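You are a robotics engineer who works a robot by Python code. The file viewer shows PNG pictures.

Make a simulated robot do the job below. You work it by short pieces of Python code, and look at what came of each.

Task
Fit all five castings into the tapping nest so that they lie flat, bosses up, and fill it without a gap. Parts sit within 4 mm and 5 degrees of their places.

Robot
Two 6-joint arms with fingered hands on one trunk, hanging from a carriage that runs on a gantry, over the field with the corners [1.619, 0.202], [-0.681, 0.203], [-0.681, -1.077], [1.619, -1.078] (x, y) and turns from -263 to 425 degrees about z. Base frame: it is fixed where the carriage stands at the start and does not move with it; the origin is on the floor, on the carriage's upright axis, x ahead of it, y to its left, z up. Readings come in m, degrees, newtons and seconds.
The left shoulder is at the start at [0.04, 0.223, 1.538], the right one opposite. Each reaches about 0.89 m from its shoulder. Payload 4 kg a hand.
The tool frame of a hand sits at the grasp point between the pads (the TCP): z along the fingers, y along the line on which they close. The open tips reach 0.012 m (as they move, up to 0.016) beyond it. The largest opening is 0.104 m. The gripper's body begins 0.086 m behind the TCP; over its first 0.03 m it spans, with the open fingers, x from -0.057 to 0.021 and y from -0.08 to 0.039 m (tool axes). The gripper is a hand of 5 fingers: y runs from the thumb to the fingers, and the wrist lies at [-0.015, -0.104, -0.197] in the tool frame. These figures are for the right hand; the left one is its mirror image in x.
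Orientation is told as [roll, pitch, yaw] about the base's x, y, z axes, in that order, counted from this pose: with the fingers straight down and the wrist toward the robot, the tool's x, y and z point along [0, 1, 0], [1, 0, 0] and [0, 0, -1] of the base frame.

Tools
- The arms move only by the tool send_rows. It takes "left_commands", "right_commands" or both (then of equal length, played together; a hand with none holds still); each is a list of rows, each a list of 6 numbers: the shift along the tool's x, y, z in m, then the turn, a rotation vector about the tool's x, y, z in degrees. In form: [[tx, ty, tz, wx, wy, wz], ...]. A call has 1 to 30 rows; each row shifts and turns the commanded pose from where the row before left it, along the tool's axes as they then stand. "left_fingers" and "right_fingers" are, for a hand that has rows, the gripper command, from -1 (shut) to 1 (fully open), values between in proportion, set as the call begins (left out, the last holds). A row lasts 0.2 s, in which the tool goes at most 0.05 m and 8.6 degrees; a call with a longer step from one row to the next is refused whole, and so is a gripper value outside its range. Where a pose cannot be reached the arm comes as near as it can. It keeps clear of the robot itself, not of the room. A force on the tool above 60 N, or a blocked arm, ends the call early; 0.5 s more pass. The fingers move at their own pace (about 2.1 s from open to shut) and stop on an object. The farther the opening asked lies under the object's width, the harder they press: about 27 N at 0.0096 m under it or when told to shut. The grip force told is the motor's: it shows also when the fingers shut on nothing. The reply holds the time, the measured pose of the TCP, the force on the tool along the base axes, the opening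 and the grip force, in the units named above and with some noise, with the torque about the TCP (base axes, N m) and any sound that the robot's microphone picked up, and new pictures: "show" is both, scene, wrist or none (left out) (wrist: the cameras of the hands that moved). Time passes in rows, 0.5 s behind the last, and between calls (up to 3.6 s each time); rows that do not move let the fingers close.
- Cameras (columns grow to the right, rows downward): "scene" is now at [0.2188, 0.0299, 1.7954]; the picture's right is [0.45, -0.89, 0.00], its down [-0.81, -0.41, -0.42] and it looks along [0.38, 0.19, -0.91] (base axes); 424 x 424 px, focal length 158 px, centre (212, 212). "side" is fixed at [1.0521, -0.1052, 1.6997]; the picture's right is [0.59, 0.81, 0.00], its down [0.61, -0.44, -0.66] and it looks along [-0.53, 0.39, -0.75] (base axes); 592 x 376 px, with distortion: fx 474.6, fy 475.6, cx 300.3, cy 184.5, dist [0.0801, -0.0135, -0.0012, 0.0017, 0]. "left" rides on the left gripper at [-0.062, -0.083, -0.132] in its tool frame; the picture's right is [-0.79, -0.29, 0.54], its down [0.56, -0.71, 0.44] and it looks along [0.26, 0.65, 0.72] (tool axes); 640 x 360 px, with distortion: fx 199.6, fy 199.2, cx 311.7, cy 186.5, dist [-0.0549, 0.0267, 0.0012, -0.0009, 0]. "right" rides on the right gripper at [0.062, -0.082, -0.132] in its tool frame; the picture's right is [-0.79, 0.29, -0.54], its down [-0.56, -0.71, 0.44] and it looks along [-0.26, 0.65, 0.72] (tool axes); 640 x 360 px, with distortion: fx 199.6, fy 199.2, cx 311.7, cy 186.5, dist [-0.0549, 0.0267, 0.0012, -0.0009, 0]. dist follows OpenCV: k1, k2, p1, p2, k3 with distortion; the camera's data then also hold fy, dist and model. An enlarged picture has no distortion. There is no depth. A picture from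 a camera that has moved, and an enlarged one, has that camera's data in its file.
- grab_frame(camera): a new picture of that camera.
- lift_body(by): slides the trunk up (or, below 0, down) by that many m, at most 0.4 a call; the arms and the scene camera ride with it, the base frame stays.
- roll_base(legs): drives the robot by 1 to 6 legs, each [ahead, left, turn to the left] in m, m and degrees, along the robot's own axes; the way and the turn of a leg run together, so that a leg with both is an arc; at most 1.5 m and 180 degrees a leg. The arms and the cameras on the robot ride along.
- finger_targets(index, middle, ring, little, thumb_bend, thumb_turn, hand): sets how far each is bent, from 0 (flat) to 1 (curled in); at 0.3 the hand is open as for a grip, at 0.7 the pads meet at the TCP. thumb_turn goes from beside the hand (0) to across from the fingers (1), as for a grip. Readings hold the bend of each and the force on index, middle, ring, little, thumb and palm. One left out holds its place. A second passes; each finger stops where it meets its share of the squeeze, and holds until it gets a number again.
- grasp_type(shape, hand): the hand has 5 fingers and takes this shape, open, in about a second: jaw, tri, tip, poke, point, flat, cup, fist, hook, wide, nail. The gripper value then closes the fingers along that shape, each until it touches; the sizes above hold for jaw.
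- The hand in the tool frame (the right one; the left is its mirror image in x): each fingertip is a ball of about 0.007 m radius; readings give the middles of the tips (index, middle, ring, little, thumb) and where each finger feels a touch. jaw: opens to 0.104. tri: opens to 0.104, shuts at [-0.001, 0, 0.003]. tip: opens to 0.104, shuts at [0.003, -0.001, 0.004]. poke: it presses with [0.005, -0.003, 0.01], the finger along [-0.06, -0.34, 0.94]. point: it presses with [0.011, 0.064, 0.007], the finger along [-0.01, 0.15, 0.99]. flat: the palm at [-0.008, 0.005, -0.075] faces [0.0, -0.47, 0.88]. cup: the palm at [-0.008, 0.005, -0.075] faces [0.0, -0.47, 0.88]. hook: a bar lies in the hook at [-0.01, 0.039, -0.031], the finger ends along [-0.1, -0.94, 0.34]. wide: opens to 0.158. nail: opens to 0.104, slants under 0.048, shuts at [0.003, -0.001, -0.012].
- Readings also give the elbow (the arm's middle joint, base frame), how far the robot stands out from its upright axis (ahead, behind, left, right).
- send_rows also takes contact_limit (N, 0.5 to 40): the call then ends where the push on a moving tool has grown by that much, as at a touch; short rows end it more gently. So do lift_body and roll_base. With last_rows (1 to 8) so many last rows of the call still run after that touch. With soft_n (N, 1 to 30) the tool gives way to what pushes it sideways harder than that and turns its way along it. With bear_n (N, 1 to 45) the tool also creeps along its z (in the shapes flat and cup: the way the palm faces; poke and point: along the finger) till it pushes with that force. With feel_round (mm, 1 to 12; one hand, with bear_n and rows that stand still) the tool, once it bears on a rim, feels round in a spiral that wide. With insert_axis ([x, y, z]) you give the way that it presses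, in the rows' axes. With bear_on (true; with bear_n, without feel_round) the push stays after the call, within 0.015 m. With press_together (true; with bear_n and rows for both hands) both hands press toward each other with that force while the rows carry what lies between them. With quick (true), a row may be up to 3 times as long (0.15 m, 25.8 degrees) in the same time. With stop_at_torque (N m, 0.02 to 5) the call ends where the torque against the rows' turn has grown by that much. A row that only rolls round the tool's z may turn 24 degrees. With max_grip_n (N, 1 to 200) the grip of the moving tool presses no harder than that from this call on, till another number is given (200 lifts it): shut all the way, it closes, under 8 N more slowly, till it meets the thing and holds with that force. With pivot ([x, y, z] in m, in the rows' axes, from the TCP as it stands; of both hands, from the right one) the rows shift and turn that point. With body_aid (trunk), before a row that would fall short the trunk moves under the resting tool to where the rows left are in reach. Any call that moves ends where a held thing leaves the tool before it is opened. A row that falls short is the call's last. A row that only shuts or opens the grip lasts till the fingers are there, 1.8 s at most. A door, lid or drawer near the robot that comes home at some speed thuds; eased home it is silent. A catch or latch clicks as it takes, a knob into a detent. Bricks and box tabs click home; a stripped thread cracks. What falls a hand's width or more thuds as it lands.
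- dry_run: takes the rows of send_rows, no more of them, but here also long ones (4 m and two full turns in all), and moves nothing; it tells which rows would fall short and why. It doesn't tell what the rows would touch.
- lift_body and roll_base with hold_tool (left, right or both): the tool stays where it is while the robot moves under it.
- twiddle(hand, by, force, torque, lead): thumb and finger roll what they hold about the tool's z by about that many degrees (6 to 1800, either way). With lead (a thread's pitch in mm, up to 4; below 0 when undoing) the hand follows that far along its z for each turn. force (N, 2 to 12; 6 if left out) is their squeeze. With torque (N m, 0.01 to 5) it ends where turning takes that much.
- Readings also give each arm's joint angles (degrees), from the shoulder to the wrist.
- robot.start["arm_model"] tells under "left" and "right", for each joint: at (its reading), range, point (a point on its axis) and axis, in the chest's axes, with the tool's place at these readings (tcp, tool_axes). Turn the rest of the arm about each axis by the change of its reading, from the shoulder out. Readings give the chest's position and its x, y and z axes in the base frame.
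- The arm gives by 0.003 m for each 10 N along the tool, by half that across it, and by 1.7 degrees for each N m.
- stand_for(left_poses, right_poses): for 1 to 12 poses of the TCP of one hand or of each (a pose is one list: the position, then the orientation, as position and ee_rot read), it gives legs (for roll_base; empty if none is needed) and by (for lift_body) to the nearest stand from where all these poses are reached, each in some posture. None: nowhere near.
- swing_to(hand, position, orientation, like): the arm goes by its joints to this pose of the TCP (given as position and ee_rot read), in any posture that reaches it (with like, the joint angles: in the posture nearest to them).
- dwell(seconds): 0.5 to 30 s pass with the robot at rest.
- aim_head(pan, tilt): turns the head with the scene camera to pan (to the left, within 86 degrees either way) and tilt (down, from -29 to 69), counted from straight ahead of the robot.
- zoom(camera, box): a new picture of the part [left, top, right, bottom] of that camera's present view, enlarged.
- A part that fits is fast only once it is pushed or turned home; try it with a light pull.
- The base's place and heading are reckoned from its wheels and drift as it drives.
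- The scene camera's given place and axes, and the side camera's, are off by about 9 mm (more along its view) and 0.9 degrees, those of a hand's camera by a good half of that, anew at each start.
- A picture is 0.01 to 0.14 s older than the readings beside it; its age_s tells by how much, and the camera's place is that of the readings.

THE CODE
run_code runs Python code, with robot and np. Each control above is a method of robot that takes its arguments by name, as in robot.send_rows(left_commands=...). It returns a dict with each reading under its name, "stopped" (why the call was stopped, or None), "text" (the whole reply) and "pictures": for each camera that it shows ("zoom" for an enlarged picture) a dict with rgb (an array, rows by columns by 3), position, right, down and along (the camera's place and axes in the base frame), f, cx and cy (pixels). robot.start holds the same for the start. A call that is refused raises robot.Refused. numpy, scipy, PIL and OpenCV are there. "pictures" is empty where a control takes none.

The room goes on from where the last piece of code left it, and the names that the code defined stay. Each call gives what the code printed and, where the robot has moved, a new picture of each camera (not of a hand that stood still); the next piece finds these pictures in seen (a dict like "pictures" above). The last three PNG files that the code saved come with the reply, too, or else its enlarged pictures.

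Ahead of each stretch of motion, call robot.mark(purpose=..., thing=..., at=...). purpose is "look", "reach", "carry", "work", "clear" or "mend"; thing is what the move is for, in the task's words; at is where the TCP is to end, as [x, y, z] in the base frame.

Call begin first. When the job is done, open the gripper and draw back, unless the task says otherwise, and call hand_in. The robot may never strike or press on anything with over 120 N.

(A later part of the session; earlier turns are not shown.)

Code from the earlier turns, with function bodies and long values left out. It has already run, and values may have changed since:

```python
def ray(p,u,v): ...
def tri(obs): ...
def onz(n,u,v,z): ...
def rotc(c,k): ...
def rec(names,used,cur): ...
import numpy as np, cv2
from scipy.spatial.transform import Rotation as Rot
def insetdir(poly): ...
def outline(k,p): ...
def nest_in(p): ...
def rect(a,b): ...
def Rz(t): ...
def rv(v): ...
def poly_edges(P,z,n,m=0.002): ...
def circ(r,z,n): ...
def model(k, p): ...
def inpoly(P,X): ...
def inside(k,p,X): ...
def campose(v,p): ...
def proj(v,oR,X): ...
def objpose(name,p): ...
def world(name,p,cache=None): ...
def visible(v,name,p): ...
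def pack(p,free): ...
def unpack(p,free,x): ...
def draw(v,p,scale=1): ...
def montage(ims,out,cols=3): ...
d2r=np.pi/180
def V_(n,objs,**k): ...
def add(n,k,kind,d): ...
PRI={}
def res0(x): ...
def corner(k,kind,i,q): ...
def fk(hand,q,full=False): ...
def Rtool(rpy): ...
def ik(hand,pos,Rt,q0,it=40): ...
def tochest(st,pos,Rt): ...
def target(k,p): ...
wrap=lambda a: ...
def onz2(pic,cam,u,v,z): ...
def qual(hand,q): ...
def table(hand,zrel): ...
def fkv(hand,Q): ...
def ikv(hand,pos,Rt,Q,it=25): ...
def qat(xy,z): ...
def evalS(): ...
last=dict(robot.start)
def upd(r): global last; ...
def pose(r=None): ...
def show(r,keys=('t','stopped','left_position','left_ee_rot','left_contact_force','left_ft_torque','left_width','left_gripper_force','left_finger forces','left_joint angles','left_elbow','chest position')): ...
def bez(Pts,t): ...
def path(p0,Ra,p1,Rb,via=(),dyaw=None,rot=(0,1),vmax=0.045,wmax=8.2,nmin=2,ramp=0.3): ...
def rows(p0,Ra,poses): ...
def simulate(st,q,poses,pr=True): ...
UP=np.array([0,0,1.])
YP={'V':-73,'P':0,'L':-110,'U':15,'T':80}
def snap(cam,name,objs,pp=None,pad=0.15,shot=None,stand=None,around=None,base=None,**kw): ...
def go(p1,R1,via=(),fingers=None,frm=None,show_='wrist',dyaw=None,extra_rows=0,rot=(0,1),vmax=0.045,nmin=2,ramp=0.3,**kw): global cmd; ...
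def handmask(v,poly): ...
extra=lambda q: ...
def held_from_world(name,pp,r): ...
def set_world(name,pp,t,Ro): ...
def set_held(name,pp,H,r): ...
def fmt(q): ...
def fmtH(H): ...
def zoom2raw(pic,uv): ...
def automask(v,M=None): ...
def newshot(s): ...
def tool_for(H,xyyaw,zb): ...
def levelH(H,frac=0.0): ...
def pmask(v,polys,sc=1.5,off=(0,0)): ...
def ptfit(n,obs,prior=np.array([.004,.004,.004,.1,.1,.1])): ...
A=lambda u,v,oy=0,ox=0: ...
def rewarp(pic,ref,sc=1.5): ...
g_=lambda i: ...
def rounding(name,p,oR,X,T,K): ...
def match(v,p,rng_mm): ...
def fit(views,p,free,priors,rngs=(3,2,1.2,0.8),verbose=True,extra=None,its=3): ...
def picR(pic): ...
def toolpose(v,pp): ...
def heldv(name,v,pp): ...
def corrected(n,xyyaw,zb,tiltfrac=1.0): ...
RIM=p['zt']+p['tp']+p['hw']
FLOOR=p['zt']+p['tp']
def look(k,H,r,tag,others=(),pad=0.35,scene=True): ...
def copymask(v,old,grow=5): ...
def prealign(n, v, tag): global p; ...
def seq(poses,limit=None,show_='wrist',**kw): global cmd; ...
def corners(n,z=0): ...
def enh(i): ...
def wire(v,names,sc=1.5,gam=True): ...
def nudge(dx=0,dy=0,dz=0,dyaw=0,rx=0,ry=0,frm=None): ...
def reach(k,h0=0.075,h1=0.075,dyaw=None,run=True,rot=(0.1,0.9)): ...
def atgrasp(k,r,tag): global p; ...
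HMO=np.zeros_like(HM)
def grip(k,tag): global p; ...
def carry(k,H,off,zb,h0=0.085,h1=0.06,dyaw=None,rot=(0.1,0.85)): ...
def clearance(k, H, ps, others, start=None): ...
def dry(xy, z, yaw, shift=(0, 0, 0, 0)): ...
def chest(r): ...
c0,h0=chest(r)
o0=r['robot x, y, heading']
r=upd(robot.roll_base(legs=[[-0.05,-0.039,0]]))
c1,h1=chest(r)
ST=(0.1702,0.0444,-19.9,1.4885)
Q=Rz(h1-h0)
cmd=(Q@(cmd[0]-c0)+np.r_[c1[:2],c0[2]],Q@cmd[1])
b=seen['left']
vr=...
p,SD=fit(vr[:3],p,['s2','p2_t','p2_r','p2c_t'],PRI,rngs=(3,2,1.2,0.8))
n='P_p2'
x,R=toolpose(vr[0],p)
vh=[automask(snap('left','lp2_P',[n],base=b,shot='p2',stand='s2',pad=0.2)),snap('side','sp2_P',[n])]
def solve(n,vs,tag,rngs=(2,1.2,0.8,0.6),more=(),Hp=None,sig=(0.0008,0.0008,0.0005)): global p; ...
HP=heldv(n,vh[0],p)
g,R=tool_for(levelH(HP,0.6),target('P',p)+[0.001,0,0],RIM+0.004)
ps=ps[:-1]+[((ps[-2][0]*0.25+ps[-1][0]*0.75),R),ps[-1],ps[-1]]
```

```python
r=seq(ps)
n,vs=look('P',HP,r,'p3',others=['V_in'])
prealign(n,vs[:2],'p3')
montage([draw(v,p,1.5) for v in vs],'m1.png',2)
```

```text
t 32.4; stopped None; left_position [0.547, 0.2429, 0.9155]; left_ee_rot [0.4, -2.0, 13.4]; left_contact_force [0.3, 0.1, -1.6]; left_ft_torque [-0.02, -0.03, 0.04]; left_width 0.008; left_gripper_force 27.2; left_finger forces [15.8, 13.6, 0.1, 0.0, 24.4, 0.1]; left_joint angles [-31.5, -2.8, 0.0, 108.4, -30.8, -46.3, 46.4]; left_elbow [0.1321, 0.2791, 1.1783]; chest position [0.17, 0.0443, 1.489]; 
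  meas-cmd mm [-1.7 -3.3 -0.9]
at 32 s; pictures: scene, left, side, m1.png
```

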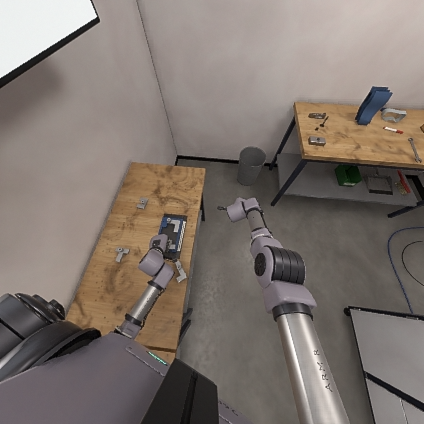

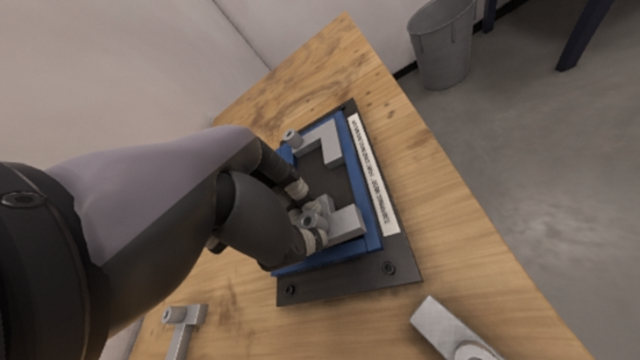

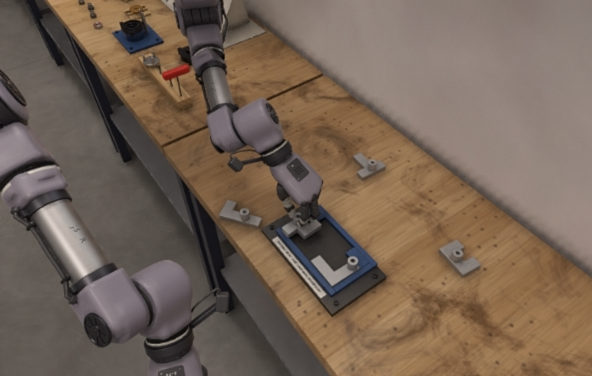

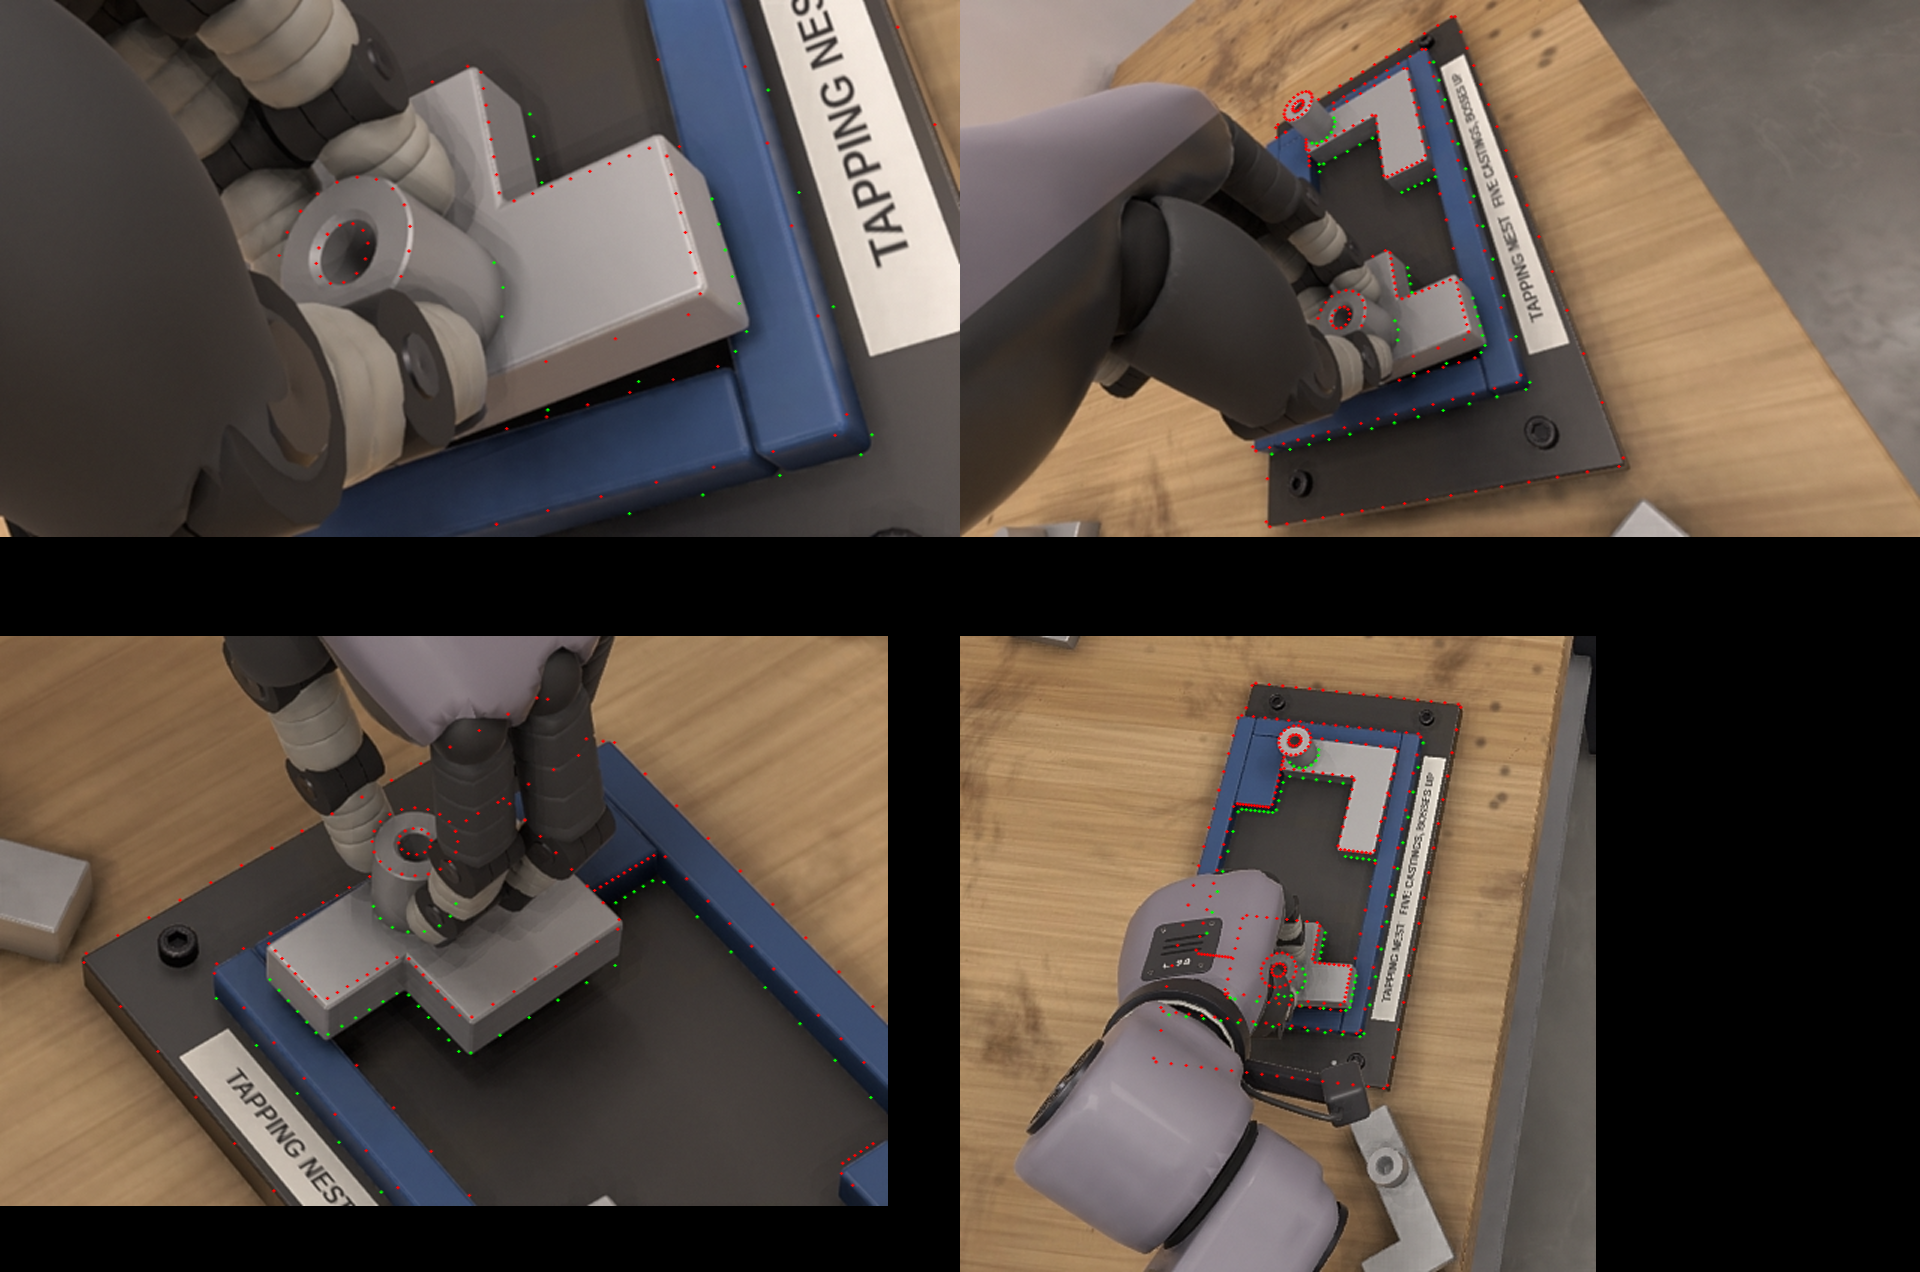

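```python
pmask(vs[2],[[(215,636),(620,636),(620,850),(580,875),(535,905),(505,912),(460,945),(425,948),(402,925),(412,895),(430,880),(432,812),(395,812),(372,840),(372,878),(345,872),(315,830),(280,790),(220,680)]],off=(0,636))
def keepmask(v,polys,sc=1.5,off=(0,0)):
    pmask(v,polys,sc,off);v['mask']=1-v['mask'];return v
keepmask(vs[3],[[(1230,660),(1500,660),(1400,1080),(1365,1060),(1290,1040),(1302,990),(1306,900),(1280,862),(1195,870)]],off=(960,636))
solve(n,vs,'p3',rngs=(3,2,1.2,0.8,0.6),more=['p3c_t'],Hp=HP);print(corners(n))
montage([wire(v,[n,'N']) for v in (vs[0],vs[2])],'m1.png',2)
```

```text
lp3_a: P_p3 n=63 med=0.15; N n=29 med=0.19; 
lp3_b: P_p3 n=65 med=0.17; N n=135 med=0.17; V_in n=92 med=0.44; 
sp3: P_p3 n=82 med=0.16; N n=81 med=0.15; 
cp3: P_p3 n=45 med=0.19; N n=141 med=0.18; V_in n=91 med=0.28; 
P_p3 xyz [546.4 240.9 886. ] mm yaw 3.50 tilt [-0.56  2.29] | sd xyz [0.2 0.1 0.2] mm yaw 0.28 tilt [0.34 0.44]
shot [-0.37 -1.25  0.4 ] [-0.08 -0.05 -0.03]
off target mm [-1.38 -5.03] yaw 3.41
in tool [-1.1 -1.3 29.4] mm, yaw -9.82, up [0.26 4.44] | tool by camera - cmd [-2.3 -4.3 -1.1] [-0.11 -0.21  0.43]
[[ 1.3 -5.1 14. ]
 [24.2 -3.8 13.1]
 [22.7 20.2 12.9]
 [46.6 21.6 11.9]
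 [43.8 68.4 11.6]
 [-3.  65.6 13.5]]
at 32 s; pictures: m1.png
```

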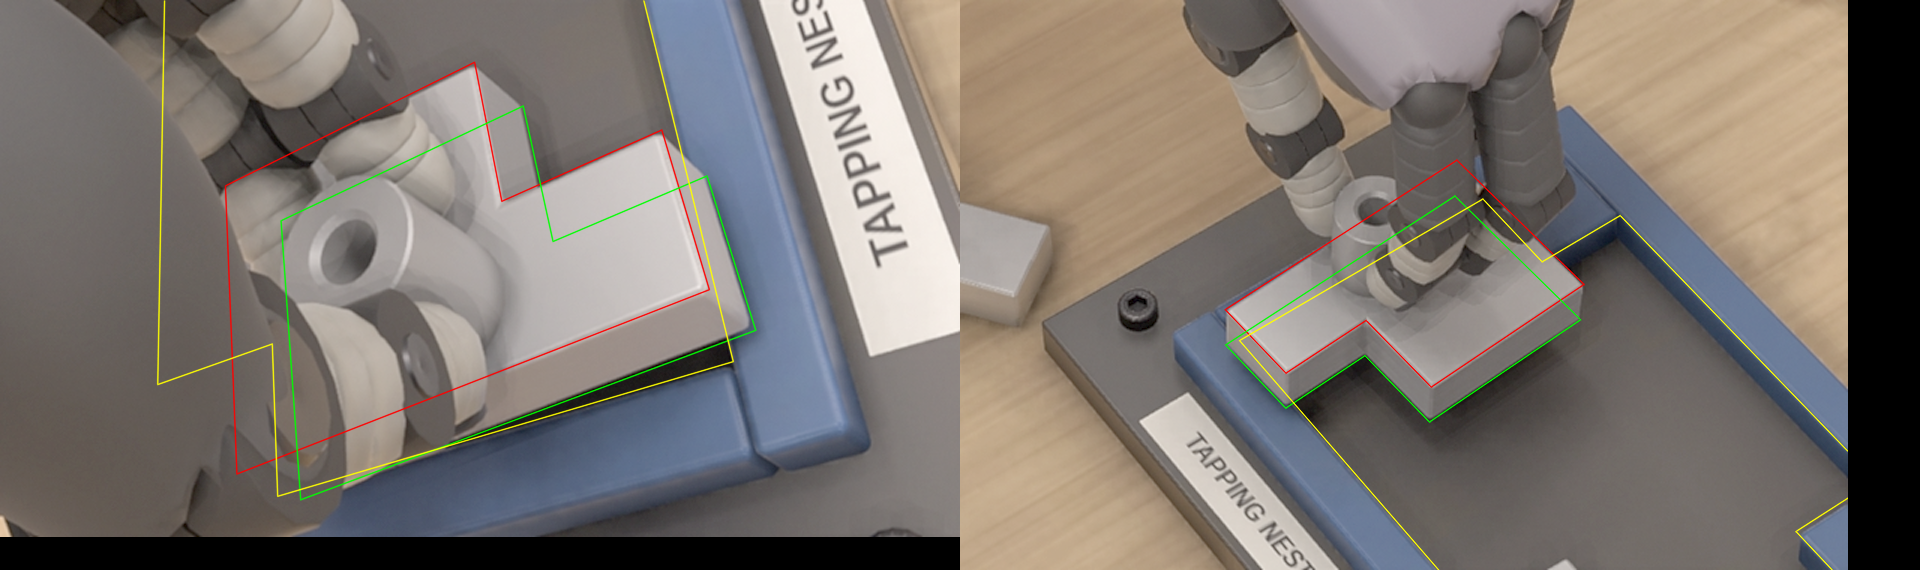

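```python
def ease(a,b,nr):
    D=Rot.from_matrix(b[1]@a[1].T).as_rotvec();u=np.arange(1,nr+1)/nr;u=3*u*u-2*u**3
    return [(a[0]+(b[0]-a[0])*t,rv(D*t)@a[1]) for t in u]
HP=heldv(n,vs[0],p)
ps=ease(cmd,corrected(n,target('P',p)+[0.0012,0,0],RIM+0.0025),4)
r=seq(ps)
def relook(k,r,tag,others,rngs=(3,2,1.2,0.8,0.6),grow=8):
    global n,vs
    old=vs;H=heldv(n,vs[0],p);n,vs=look(k,H,r,tag,others=others)
    for i,g_ in ((2,grow),(3,3)):
        if 'mask' in old[i]: copymask(vs[i],old[i],g_)
    prealign(n,vs[:2],tag);solve(n,vs,tag,rngs=rngs,more=[tag+'c_t'],Hp=H);print(corners(n))
    montage([wire(v,[n,'N',*others]) for v in (vs[0],vs[2])],'m1.png',2)
relook('P',r,'p4',['V_in']);print(r['left_fingertips'])
```

```text
t 33.6; stopped None; left_position [0.5483, 0.2483, 0.9159]; left_ee_rot [0.3, -4.3, 10.0]; left_contact_force [0.4, 0.9, -0.8]; left_ft_torque [0.02, 0.04, 0.0]; left_width 0.0079; left_gripper_force 26.6; left_finger forces [15.8, 14.7, 0.0, 0.0, 24.8, 0.0]; left_joint angles [-32.9, -0.9, 0.0, 108.1, -30.3, -41.8, 45.8]; left_elbow [0.13, 0.2924, 1.1837]; chest position [0.17, 0.0445, 1.489]; 
  meas-cmd mm [-2.1 -2.5 -0. ]
lp4_a: P_p4 n=67 med=0.20; N n=34 med=0.15; 
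lp4_b: P_p4 n=69 med=0.19; N n=121 med=0.23; V_in n=93 med=0.44; 
sp4: P_p4 n=61 med=0.15; N n=78 med=0.18; 
cp4: P_p4 n=35 med=0.09; N n=143 med=0.11; V_in n=86 med=0.29; 
P_p4 xyz [549.3 246.2 886.4] mm yaw -2.19 tilt [-0.8   0.31] | sd xyz [0.2 0.1 0.2] mm yaw 0.25 tilt [0.33 0.39]
shot [ 0.06 -0.57  0.54] [-0.02 -0.1   0.03]
off target mm [1.48 0.31] yaw -2.28
in tool [-1.2 -1.6 29.3] mm, yaw -12.07, up [0.97 4.77] | tool by camera - cmd [-2.  -3.7 -0.2] [-0.18 -0.1   0.38]
[[ 0.6  1.3 14.2]
 [23.5  0.4 14.1]
 [24.5 24.4 13.8]
 [48.4 23.4 13.7]
 [50.3 70.3 13. ]
 [ 3.4 72.2 13.2]]
[[-0.0059, 0.0111, 0.0038], [0.0097, 0.0096, 0.0039], [0.0271, -0.0041, -0.0665], [0.043, -0.0073, -0.0705], [0.0002, -0.0143, 0.0017]]
at 34 s; pictures: scene, left, side, m1.png
```

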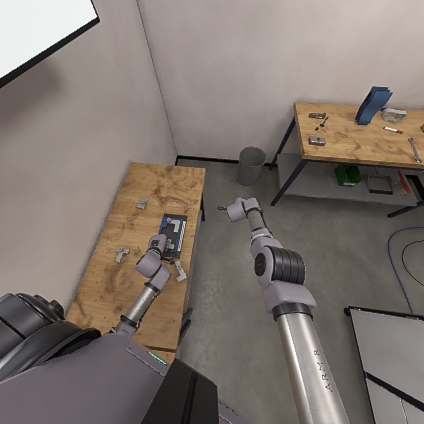

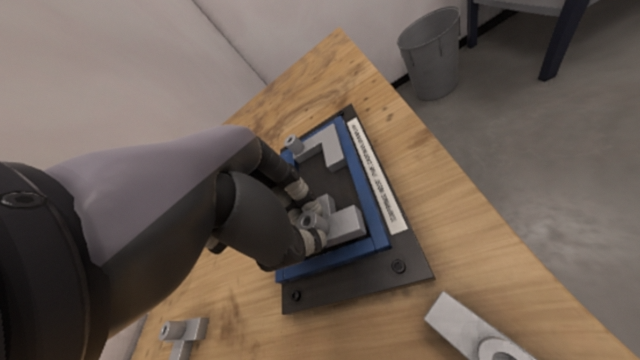

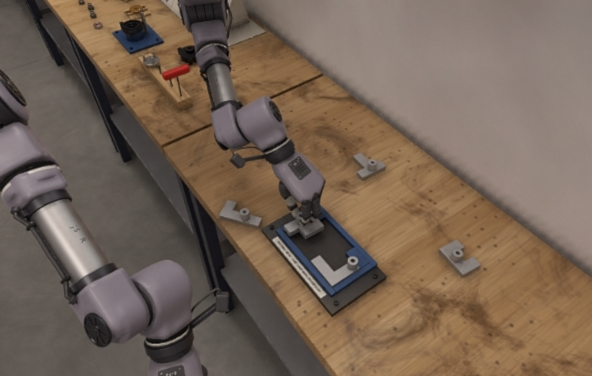

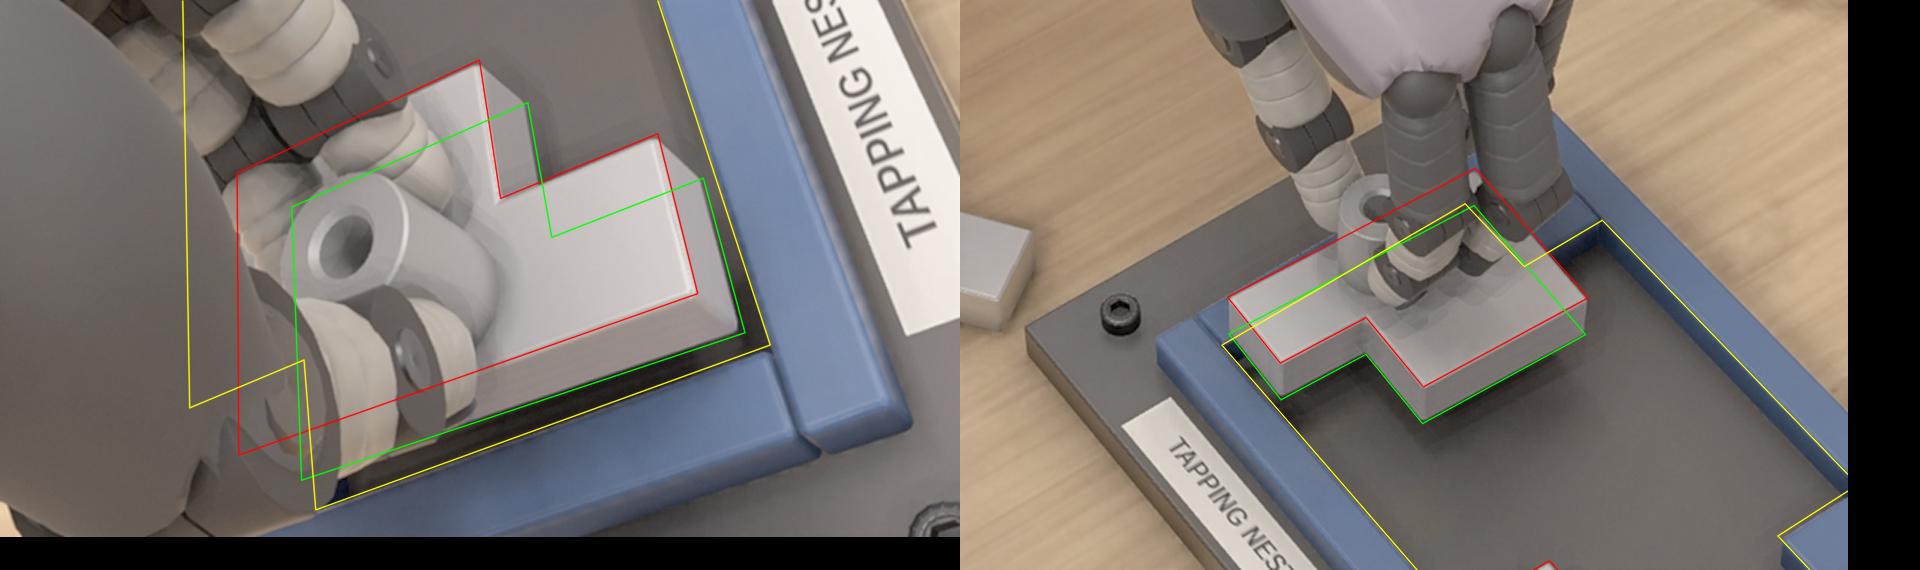

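```python
def quickH(k,H,box=None):
    b=robot.grab_frame(camera='left')['pictures']['left'];nn=k+'_q';x,R=toolpose(dict(pic=b),p);set_world(nn,p,x+R@H[0],R@H[1])
    v=automask(snap('left','lq',[nn],base=b,pad=0.14));q0=p[nn].copy()
    q,SD=fit([v],p,[nn],{nn:(q0,np.array([.0007,.0007,.0003,.1,.01,.01]))},rngs=(2.5,1.5,1.0,0.7),verbose=False)
    return heldv(nn,v,q),v
HP=heldv(n,vs[0],p);print(fmtH(quickH('P',HP)[0]))
for i in range(3):
    r=upd(robot.dwell(seconds=0.5));print(r['t'],fmtH(quickH('P',HP)[0]),r['left_fingertips'][4],r['left_finger forces'],r['left_bend'],r['left_position'])
```

```text
in tool [-0.9 -1.6 29.3] mm, yaw -11.82, up [0.97 4.63]
34.1 in tool [-0.9 -1.6 29.3] mm, yaw -11.82, up [0.97 4.62] [0.0002, -0.0143, 0.0017] [15.8, 14.7, 0.0, 0.0, 24.6, 0.0] [0.66, 0.69, 1.0, 1.0, 0.63, 1.0] [0.5486, 0.2481, 0.916]
34.6 in tool [-0.9 -1.6 29.3] mm, yaw -11.84, up [0.97 4.63] [0.0002, -0.0143, 0.0017] [15.8, 14.7, 0.0, 0.1, 24.8, 0.0] [0.66, 0.69, 1.0, 1.0, 0.63, 1.0] [0.5485, 0.2481, 0.9156]
35.1 in tool [-0.9 -1.5 29.3] mm, yaw -11.84, up [0.96 4.64] [0.0002, -0.0143, 0.0017] [15.9, 14.6, 0.0, 0.1, 24.6, 0.0] [0.66, 0.69, 1.0, 1.0, 0.63, 1.0] [0.5485, 0.2481, 0.9156]
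at 35 s; pictures: scene, side, 315_zoom.png, 318_zoom.png, 321_zoom.png
```

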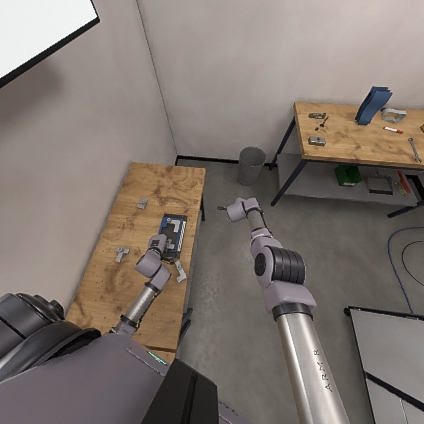

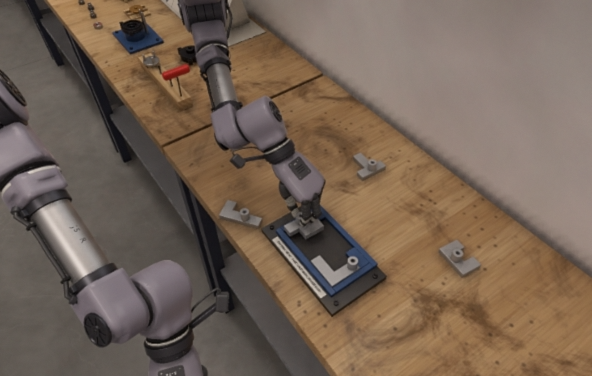

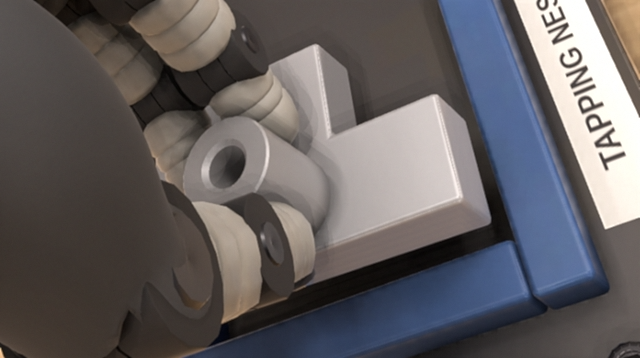

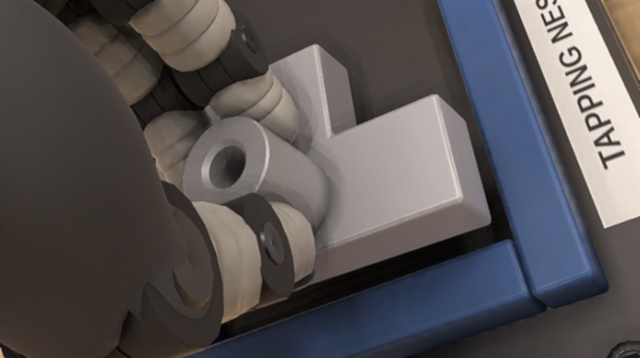

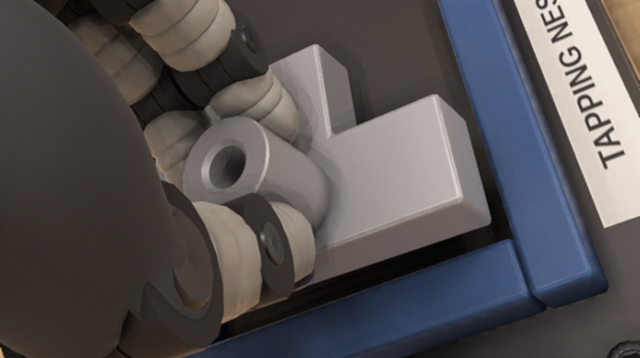

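```python
tg=target('P',p)
ps=[corrected(n,tg+[0.0015,0.00015,-0.8*d2r],RIM+0.0018,0.7),corrected(n,tg+[0.0015,0.00015,-0.8*d2r],RIM-0.003,0.7),
    corrected(n,tg+[0.0012,0.00015,-0.6*d2r],RIM-0.007,0.7),corrected(n,tg+[0.0002,0.00015,-0.4*d2r],FLOOR+0.0008,0.7)]
r=seq(ps,limit=4)
relook('P',r,'p5',['V_in'])
```

```text
t 36.2; stopped None; left_position [0.5476, 0.2483, 0.9019]; left_ee_rot [0.7, -4.9, 11.4]; left_contact_force [0.5, -0.1, -1.2]; left_ft_torque [0.01, 0.02, 0.02]; left_width 0.008; left_gripper_force 27.2; left_finger forces [17.4, 13.3, 0.1, 0.0, 25.4, 0.0]; left_joint angles [-32.4, -1.4, 0.0, 104.7, -34.3, -40.0, 50.4]; left_elbow [0.1321, 0.2853, 1.1807]; chest position [0.1701, 0.0444, 1.489]; 
  meas-cmd mm [-1.3 -2.1 -1.2]
lp5_a: P_p5 n=57 med=0.16; N n=29 med=0.20; 
lp5_b: P_p5 n=61 med=0.25; N n=129 med=0.21; V_in n=93 med=0.43; 
sp5: P_p5 n=51 med=0.25; N n=80 med=0.14; V_in n=7 med=0.07; 
cp5: P_p5 n=24 med=0.09; N n=134 med=0.19; V_in n=90 med=0.27; 
P_p5 xyz [548.4 246.1 874.4] mm yaw 0.04 tilt [-0.86 -0.52] | sd xyz [0.2 0.2 0.2] mm yaw 0.31 tilt [0.35 0.45]
shot [-0.24 -0.27 -0.22] [-0.03  0.06  0.05]
off target mm [0.56 0.22] yaw -0.05
in tool [-1.6 -1.7 29.1] mm, yaw -11.40, up [1.7  4.36] | tool by camera - cmd [-1.4 -3.2  0.6] [-0.16 -0.18  0.07]
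[[ 1.   0.7  2.2]
 [24.   0.7  2.4]
 [24.  24.7  2. ]
 [48.  24.7  2.2]
 [48.  71.6  1.5]
 [ 1.1 71.6  1.1]]
at 36 s; pictures: scene, left, side, m1.png
```

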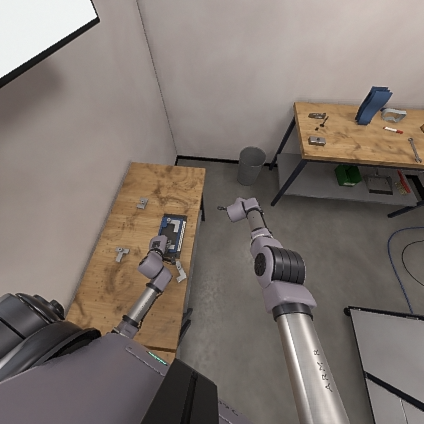

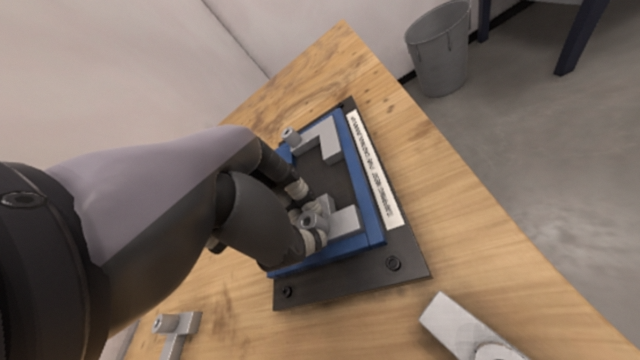

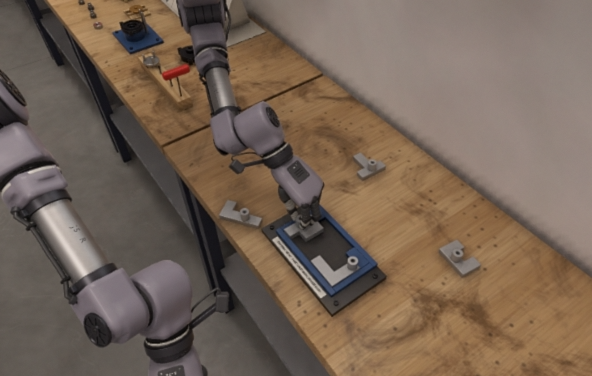

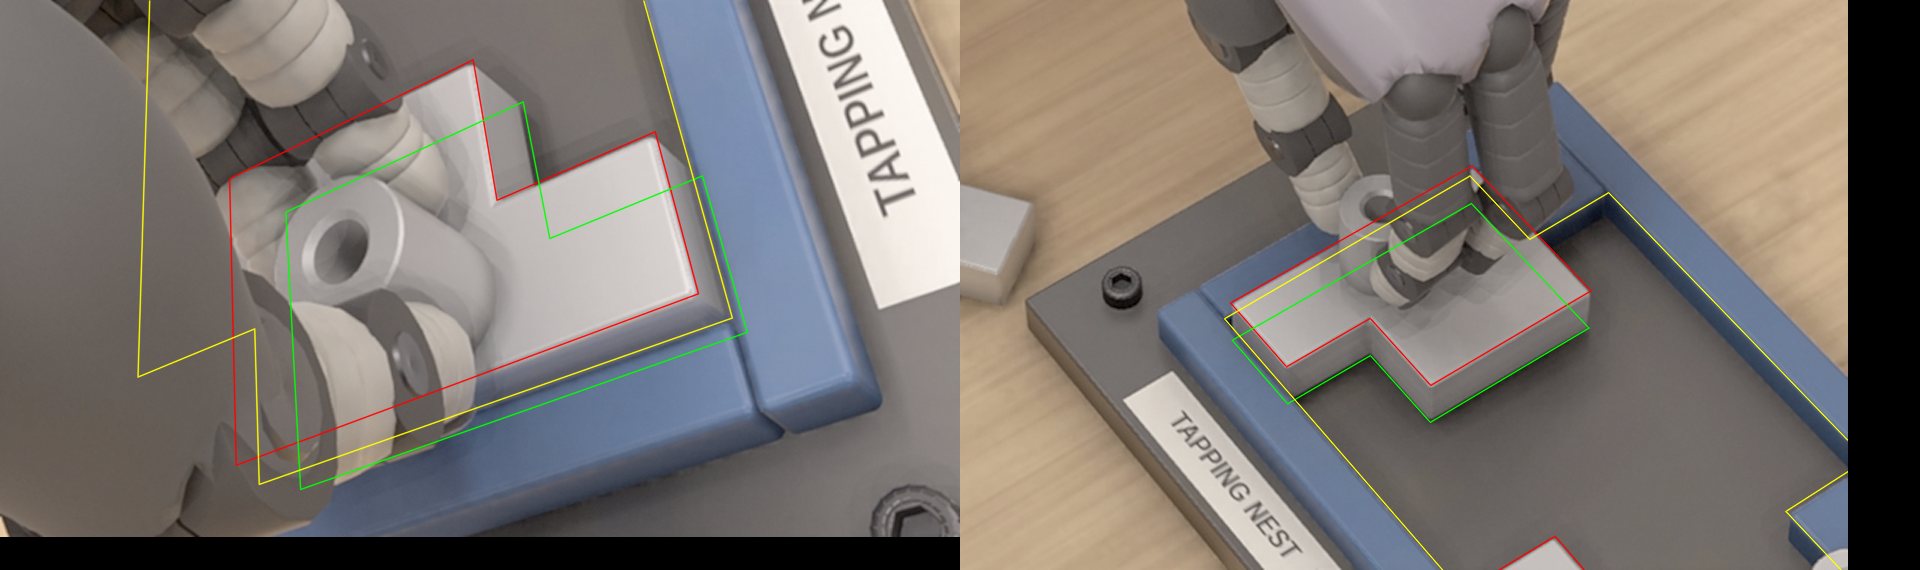

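```python
r=seq([nudge(-1.4,-0.2,-0.7,0,0.5,0.3),nudge(-1.6,-0.2,-1.8,0,0.6,0.4)],show_='none')
robot.mark(purpose='clear',thing='P-shaped casting',at=[float(a) for a in cmd[0]])
def release(k,tag,others,fingers=-0.2):
    global p,vs,n,r
    r=upd(robot.send_rows(left_commands=[[0]*6],left_fingers=fingers,show='wrist'));show(r)
    old=vs;prev=n;H=heldv(n,vs[0],p);n,vs=look(k,H,r,tag,others=others)
    for i,g_ in ((2,22),(3,5)):
        if 'mask' in old[i]: copymask(vs[i],old[i],g_)
    for v in vs[:2]: automask(v,HMO)
    nn=k+'_in';p[nn]=target(k,p)
    for v in vs: v['objs']=[nn,'N',*others]
    p,SD=fit(vs,p,[nn,tag+'_t',tag+'_r',tag+'c_t'],{**PRI,tag+'_t':(0,0.001)},rngs=(3,2,1.2,0.8,0.6));print((p[nn]-target(k,p))*[1000,1000,1/d2r]);print(corners(nn))
    print('tool by camera - cmd',((toolpose(vs[0],p)[0]-cmd[0])*1000).round(1),(Rot.from_matrix(toolpose(vs[0],p)[1]@cmd[1].T).as_rotvec()/d2r).round(2))
    montage([wire(v,[nn,'N',*others]) for v in (vs[0],vs[2])],'m1.png',2)
release('P','p6',['V_in'])
```

```text
t 36.8; stopped None; left_position [0.5467, 0.2462, 0.9029]; left_ee_rot [1.2, -4.4, 11.4]; left_contact_force [0.0, 0.2, 2.5]; left_ft_torque [0.01, -0.01, 0.01]; left_width 0.0081; left_gripper_force 27.3; left_finger forces [18.0, 15.8, 0.1, 0.0, 25.7, 0.0]; left_joint angles [-32.0, -1.9, 0.0, 104.3, -34.7, -40.5, 49.8]; left_elbow [0.1305, 0.2874, 1.1808]; chest position [0.1702, 0.0446, 1.4891]; 
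  meas-cmd mm [-0.6 -4.   1.6]
t 38.9; stopped None; left_position [0.5467, 0.2461, 0.9029]; left_ee_rot [1.2, -4.3, 11.5]; left_contact_force [0.1, -0.2, -0.7]; left_ft_torque [0.0, 0.01, 0.02]; left_width 0.0418; left_gripper_force 0.2; left_finger forces [0.0, 0.1, 0.1, 0.0, 0.0, 0.0]; left_joint angles [-31.9, -1.8, 0.0, 104.4, -34.4, -40.7, 49.6]; left_elbow [0.1311, 0.2831, 1.181]; chest position [0.1701, 0.0444, 1.489]; 
lp6_a: P_in n=69 med=0.20; N n=26 med=0.13; 
lp6_b: P_in n=71 med=0.27; N n=111 med=0.14; V_in n=92 med=0.46; 
sp6: P_in n=42 med=0.17; N n=68 med=0.16; V_in n=9 med=0.14; 
cp6: P_in n=18 med=0.15; N n=119 med=0.20; V_in n=89 med=0.20; 
[ 0.1399 -0.852  -0.1047]
[[ 0.6 -0.3  0. ]
 [23.5 -0.4  0. ]
 [23.6 23.6  0. ]
 [47.6 23.6  0. ]
 [47.6 70.5  0. ]
 [ 0.7 70.6  0. ]]
tool by camera - cmd [ 0.3 -4.3  0.2] [-0.36 -0.1   0.14]
at 39 s; pictures: scene, left, side, m1.png
```

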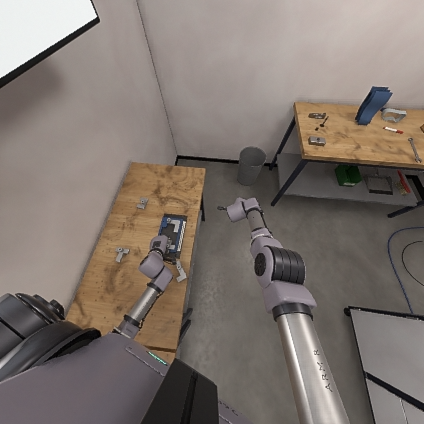

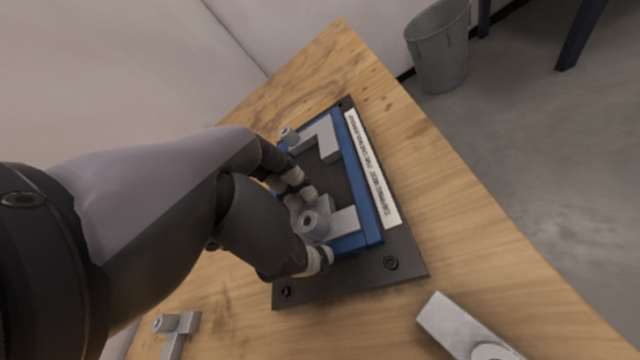

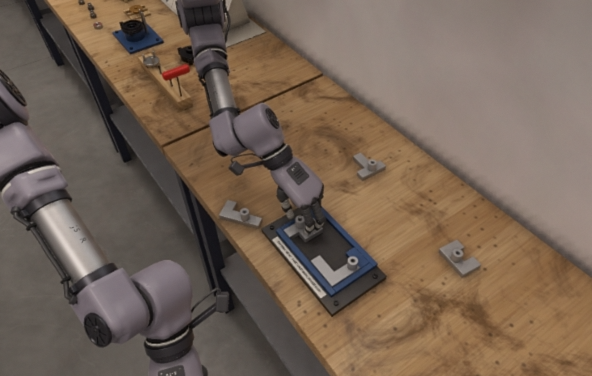

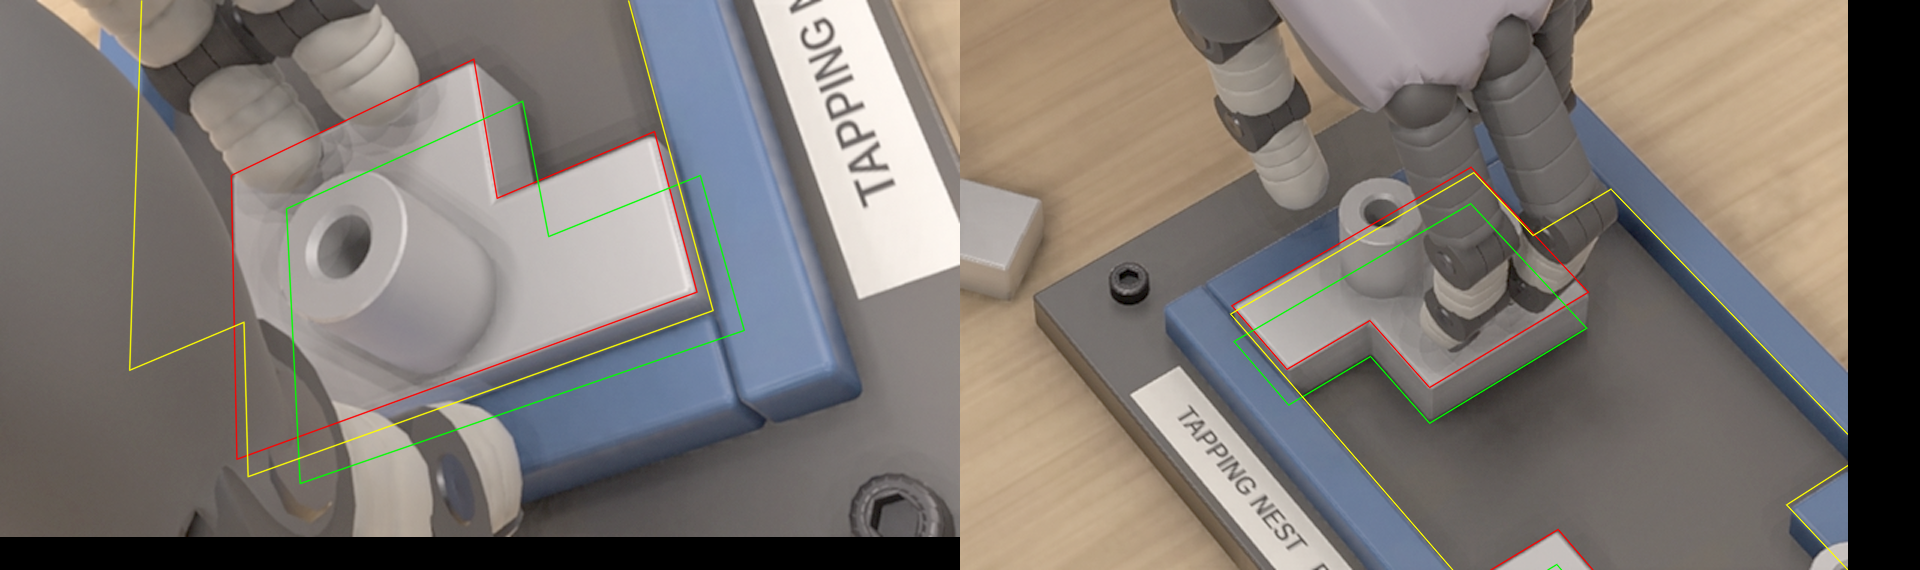

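```python
cmd=(cmd[0]+[-0.001,-0.0036,0.0],rv(np.array([-0.2,-0.13,0.22])*d2r)@cmd[1])
YP['U']=15;ZG=0.8885;BT=np.array([-0.0003,0.0004,0])
def reach(k,h0=0.075,h1=0.075,dyaw=None,rot=(0.1,0.9)):
    R=Rtool([0,0,YP[k]]);g=np.r_[p[k][:2],ZG]-R@BT
    via=[cmd[0]+h0*0.6*UP,cmd[0]+h0*UP*1.1,g+h1*UP*1.1,g+h1*0.6*UP]
    ps=path(*cmd,g,R,via=via,dyaw=dyaw,rot=rot,ramp=0.2)
    ps=ps[:-1]+[((ps[-2][0]*0.25+ps[-1][0]*0.75),R),ps[-1]]
    print(len(ps),[tuple(int(b) for b in (a[0]*1000).round(0)) for a in ps]);simulate(ST,np.array(last['left_joint angles']),ps)
    t=robot.dry_run(left_commands=rows(*cmd,ps))['text'];print(t)
    return ps,t.startswith('every')
ps,ok=reach('U',h0=0.085,h1=0.085)
```

```text
13 [(546, 247, 910), (551, 251, 933), (574, 270, 955), (606, 297, 965), (639, 325, 969), (672, 353, 969), (705, 381, 966), (737, 408, 958), (768, 434, 944), (790, 453, 920), (795, 457, 897), (795, 457, 891), (795, 457, 888)]
sigma 0.073 margin 21 maxy 0.453 maxstep 12 [  5.  31.   0.  60.  14. -36.  31.] elbow [0.4  0.39 1.2 ]
every row is in reach
left fingertips at the last pose, as now bent (base frame): [[0.823, 0.457, 0.884], [0.819, 0.475, 0.884], [0.781, 0.481, 0.944], [0.774, 0.495, 0.95], [0.766, 0.45, 0.885]]
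at 39 s; pictures: scene, side
```

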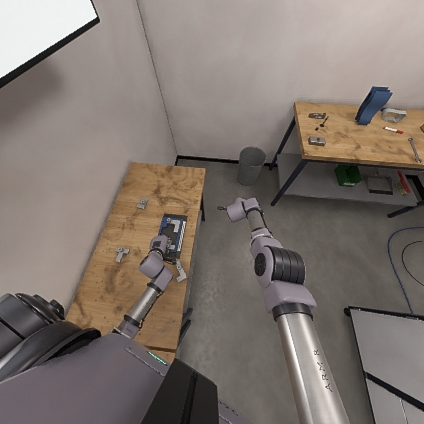

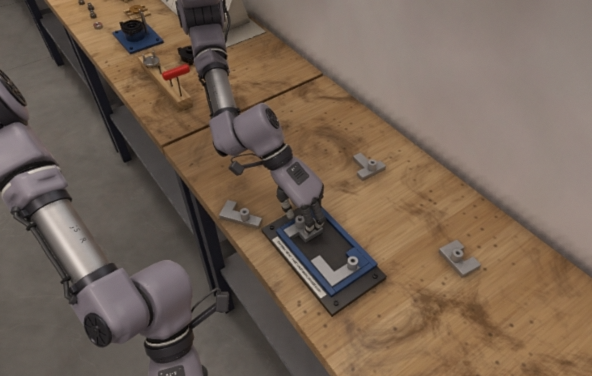

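```python
robot.mark(purpose='reach',thing='U-shaped casting',at=[float(a) for a in ps[-1][0]])
r=seq(ps)
vug=atgrasp('U',r,'u0')
newshot('u0c');PRI['u0c_r']=(0,0.03*d2r);ob=['V_in','P_in','N']
vN=[snap('side','su0_V',ob,around=['V_in']),snap('side','su0_P',ob,around=['P_in']),snap('scene','cu0_N',ob,around=['N'],shot='u0c',pad=0)]
montage([draw(v,p,1.5) for v in [vug]+vN],'m1.png',2)
```

```text
t 41.9; stopped None; left_position [0.7949, 0.4583, 0.8891]; left_ee_rot [-0.2, -0.1, 15.1]; left_contact_force [0.4, -0.8, -0.8]; left_ft_torque [0.03, 0.04, 0.0]; left_width 0.0415; left_gripper_force 0.1; left_finger forces [0.0, 0.0, 0.0, 0.0, 0.0, 0.0]; left_joint angles [5.4, 31.2, 0.0, 59.5, 14.1, -35.4, 31.0]; left_elbow [0.3999, 0.3882, 1.1974]; chest position [0.17, 0.0444, 1.489]; 
  meas-cmd mm [0.1 1.2 0.6]
lu0: U n=52 med=0.26; 
in tool [-0.1  1.4 27.9] mm, yaw -21.78, up [-0.09  0.03] tool by camera - cmd [-0.9 -0.4 -0.4]
at 42 s; pictures: scene, left, side, m1.png
```

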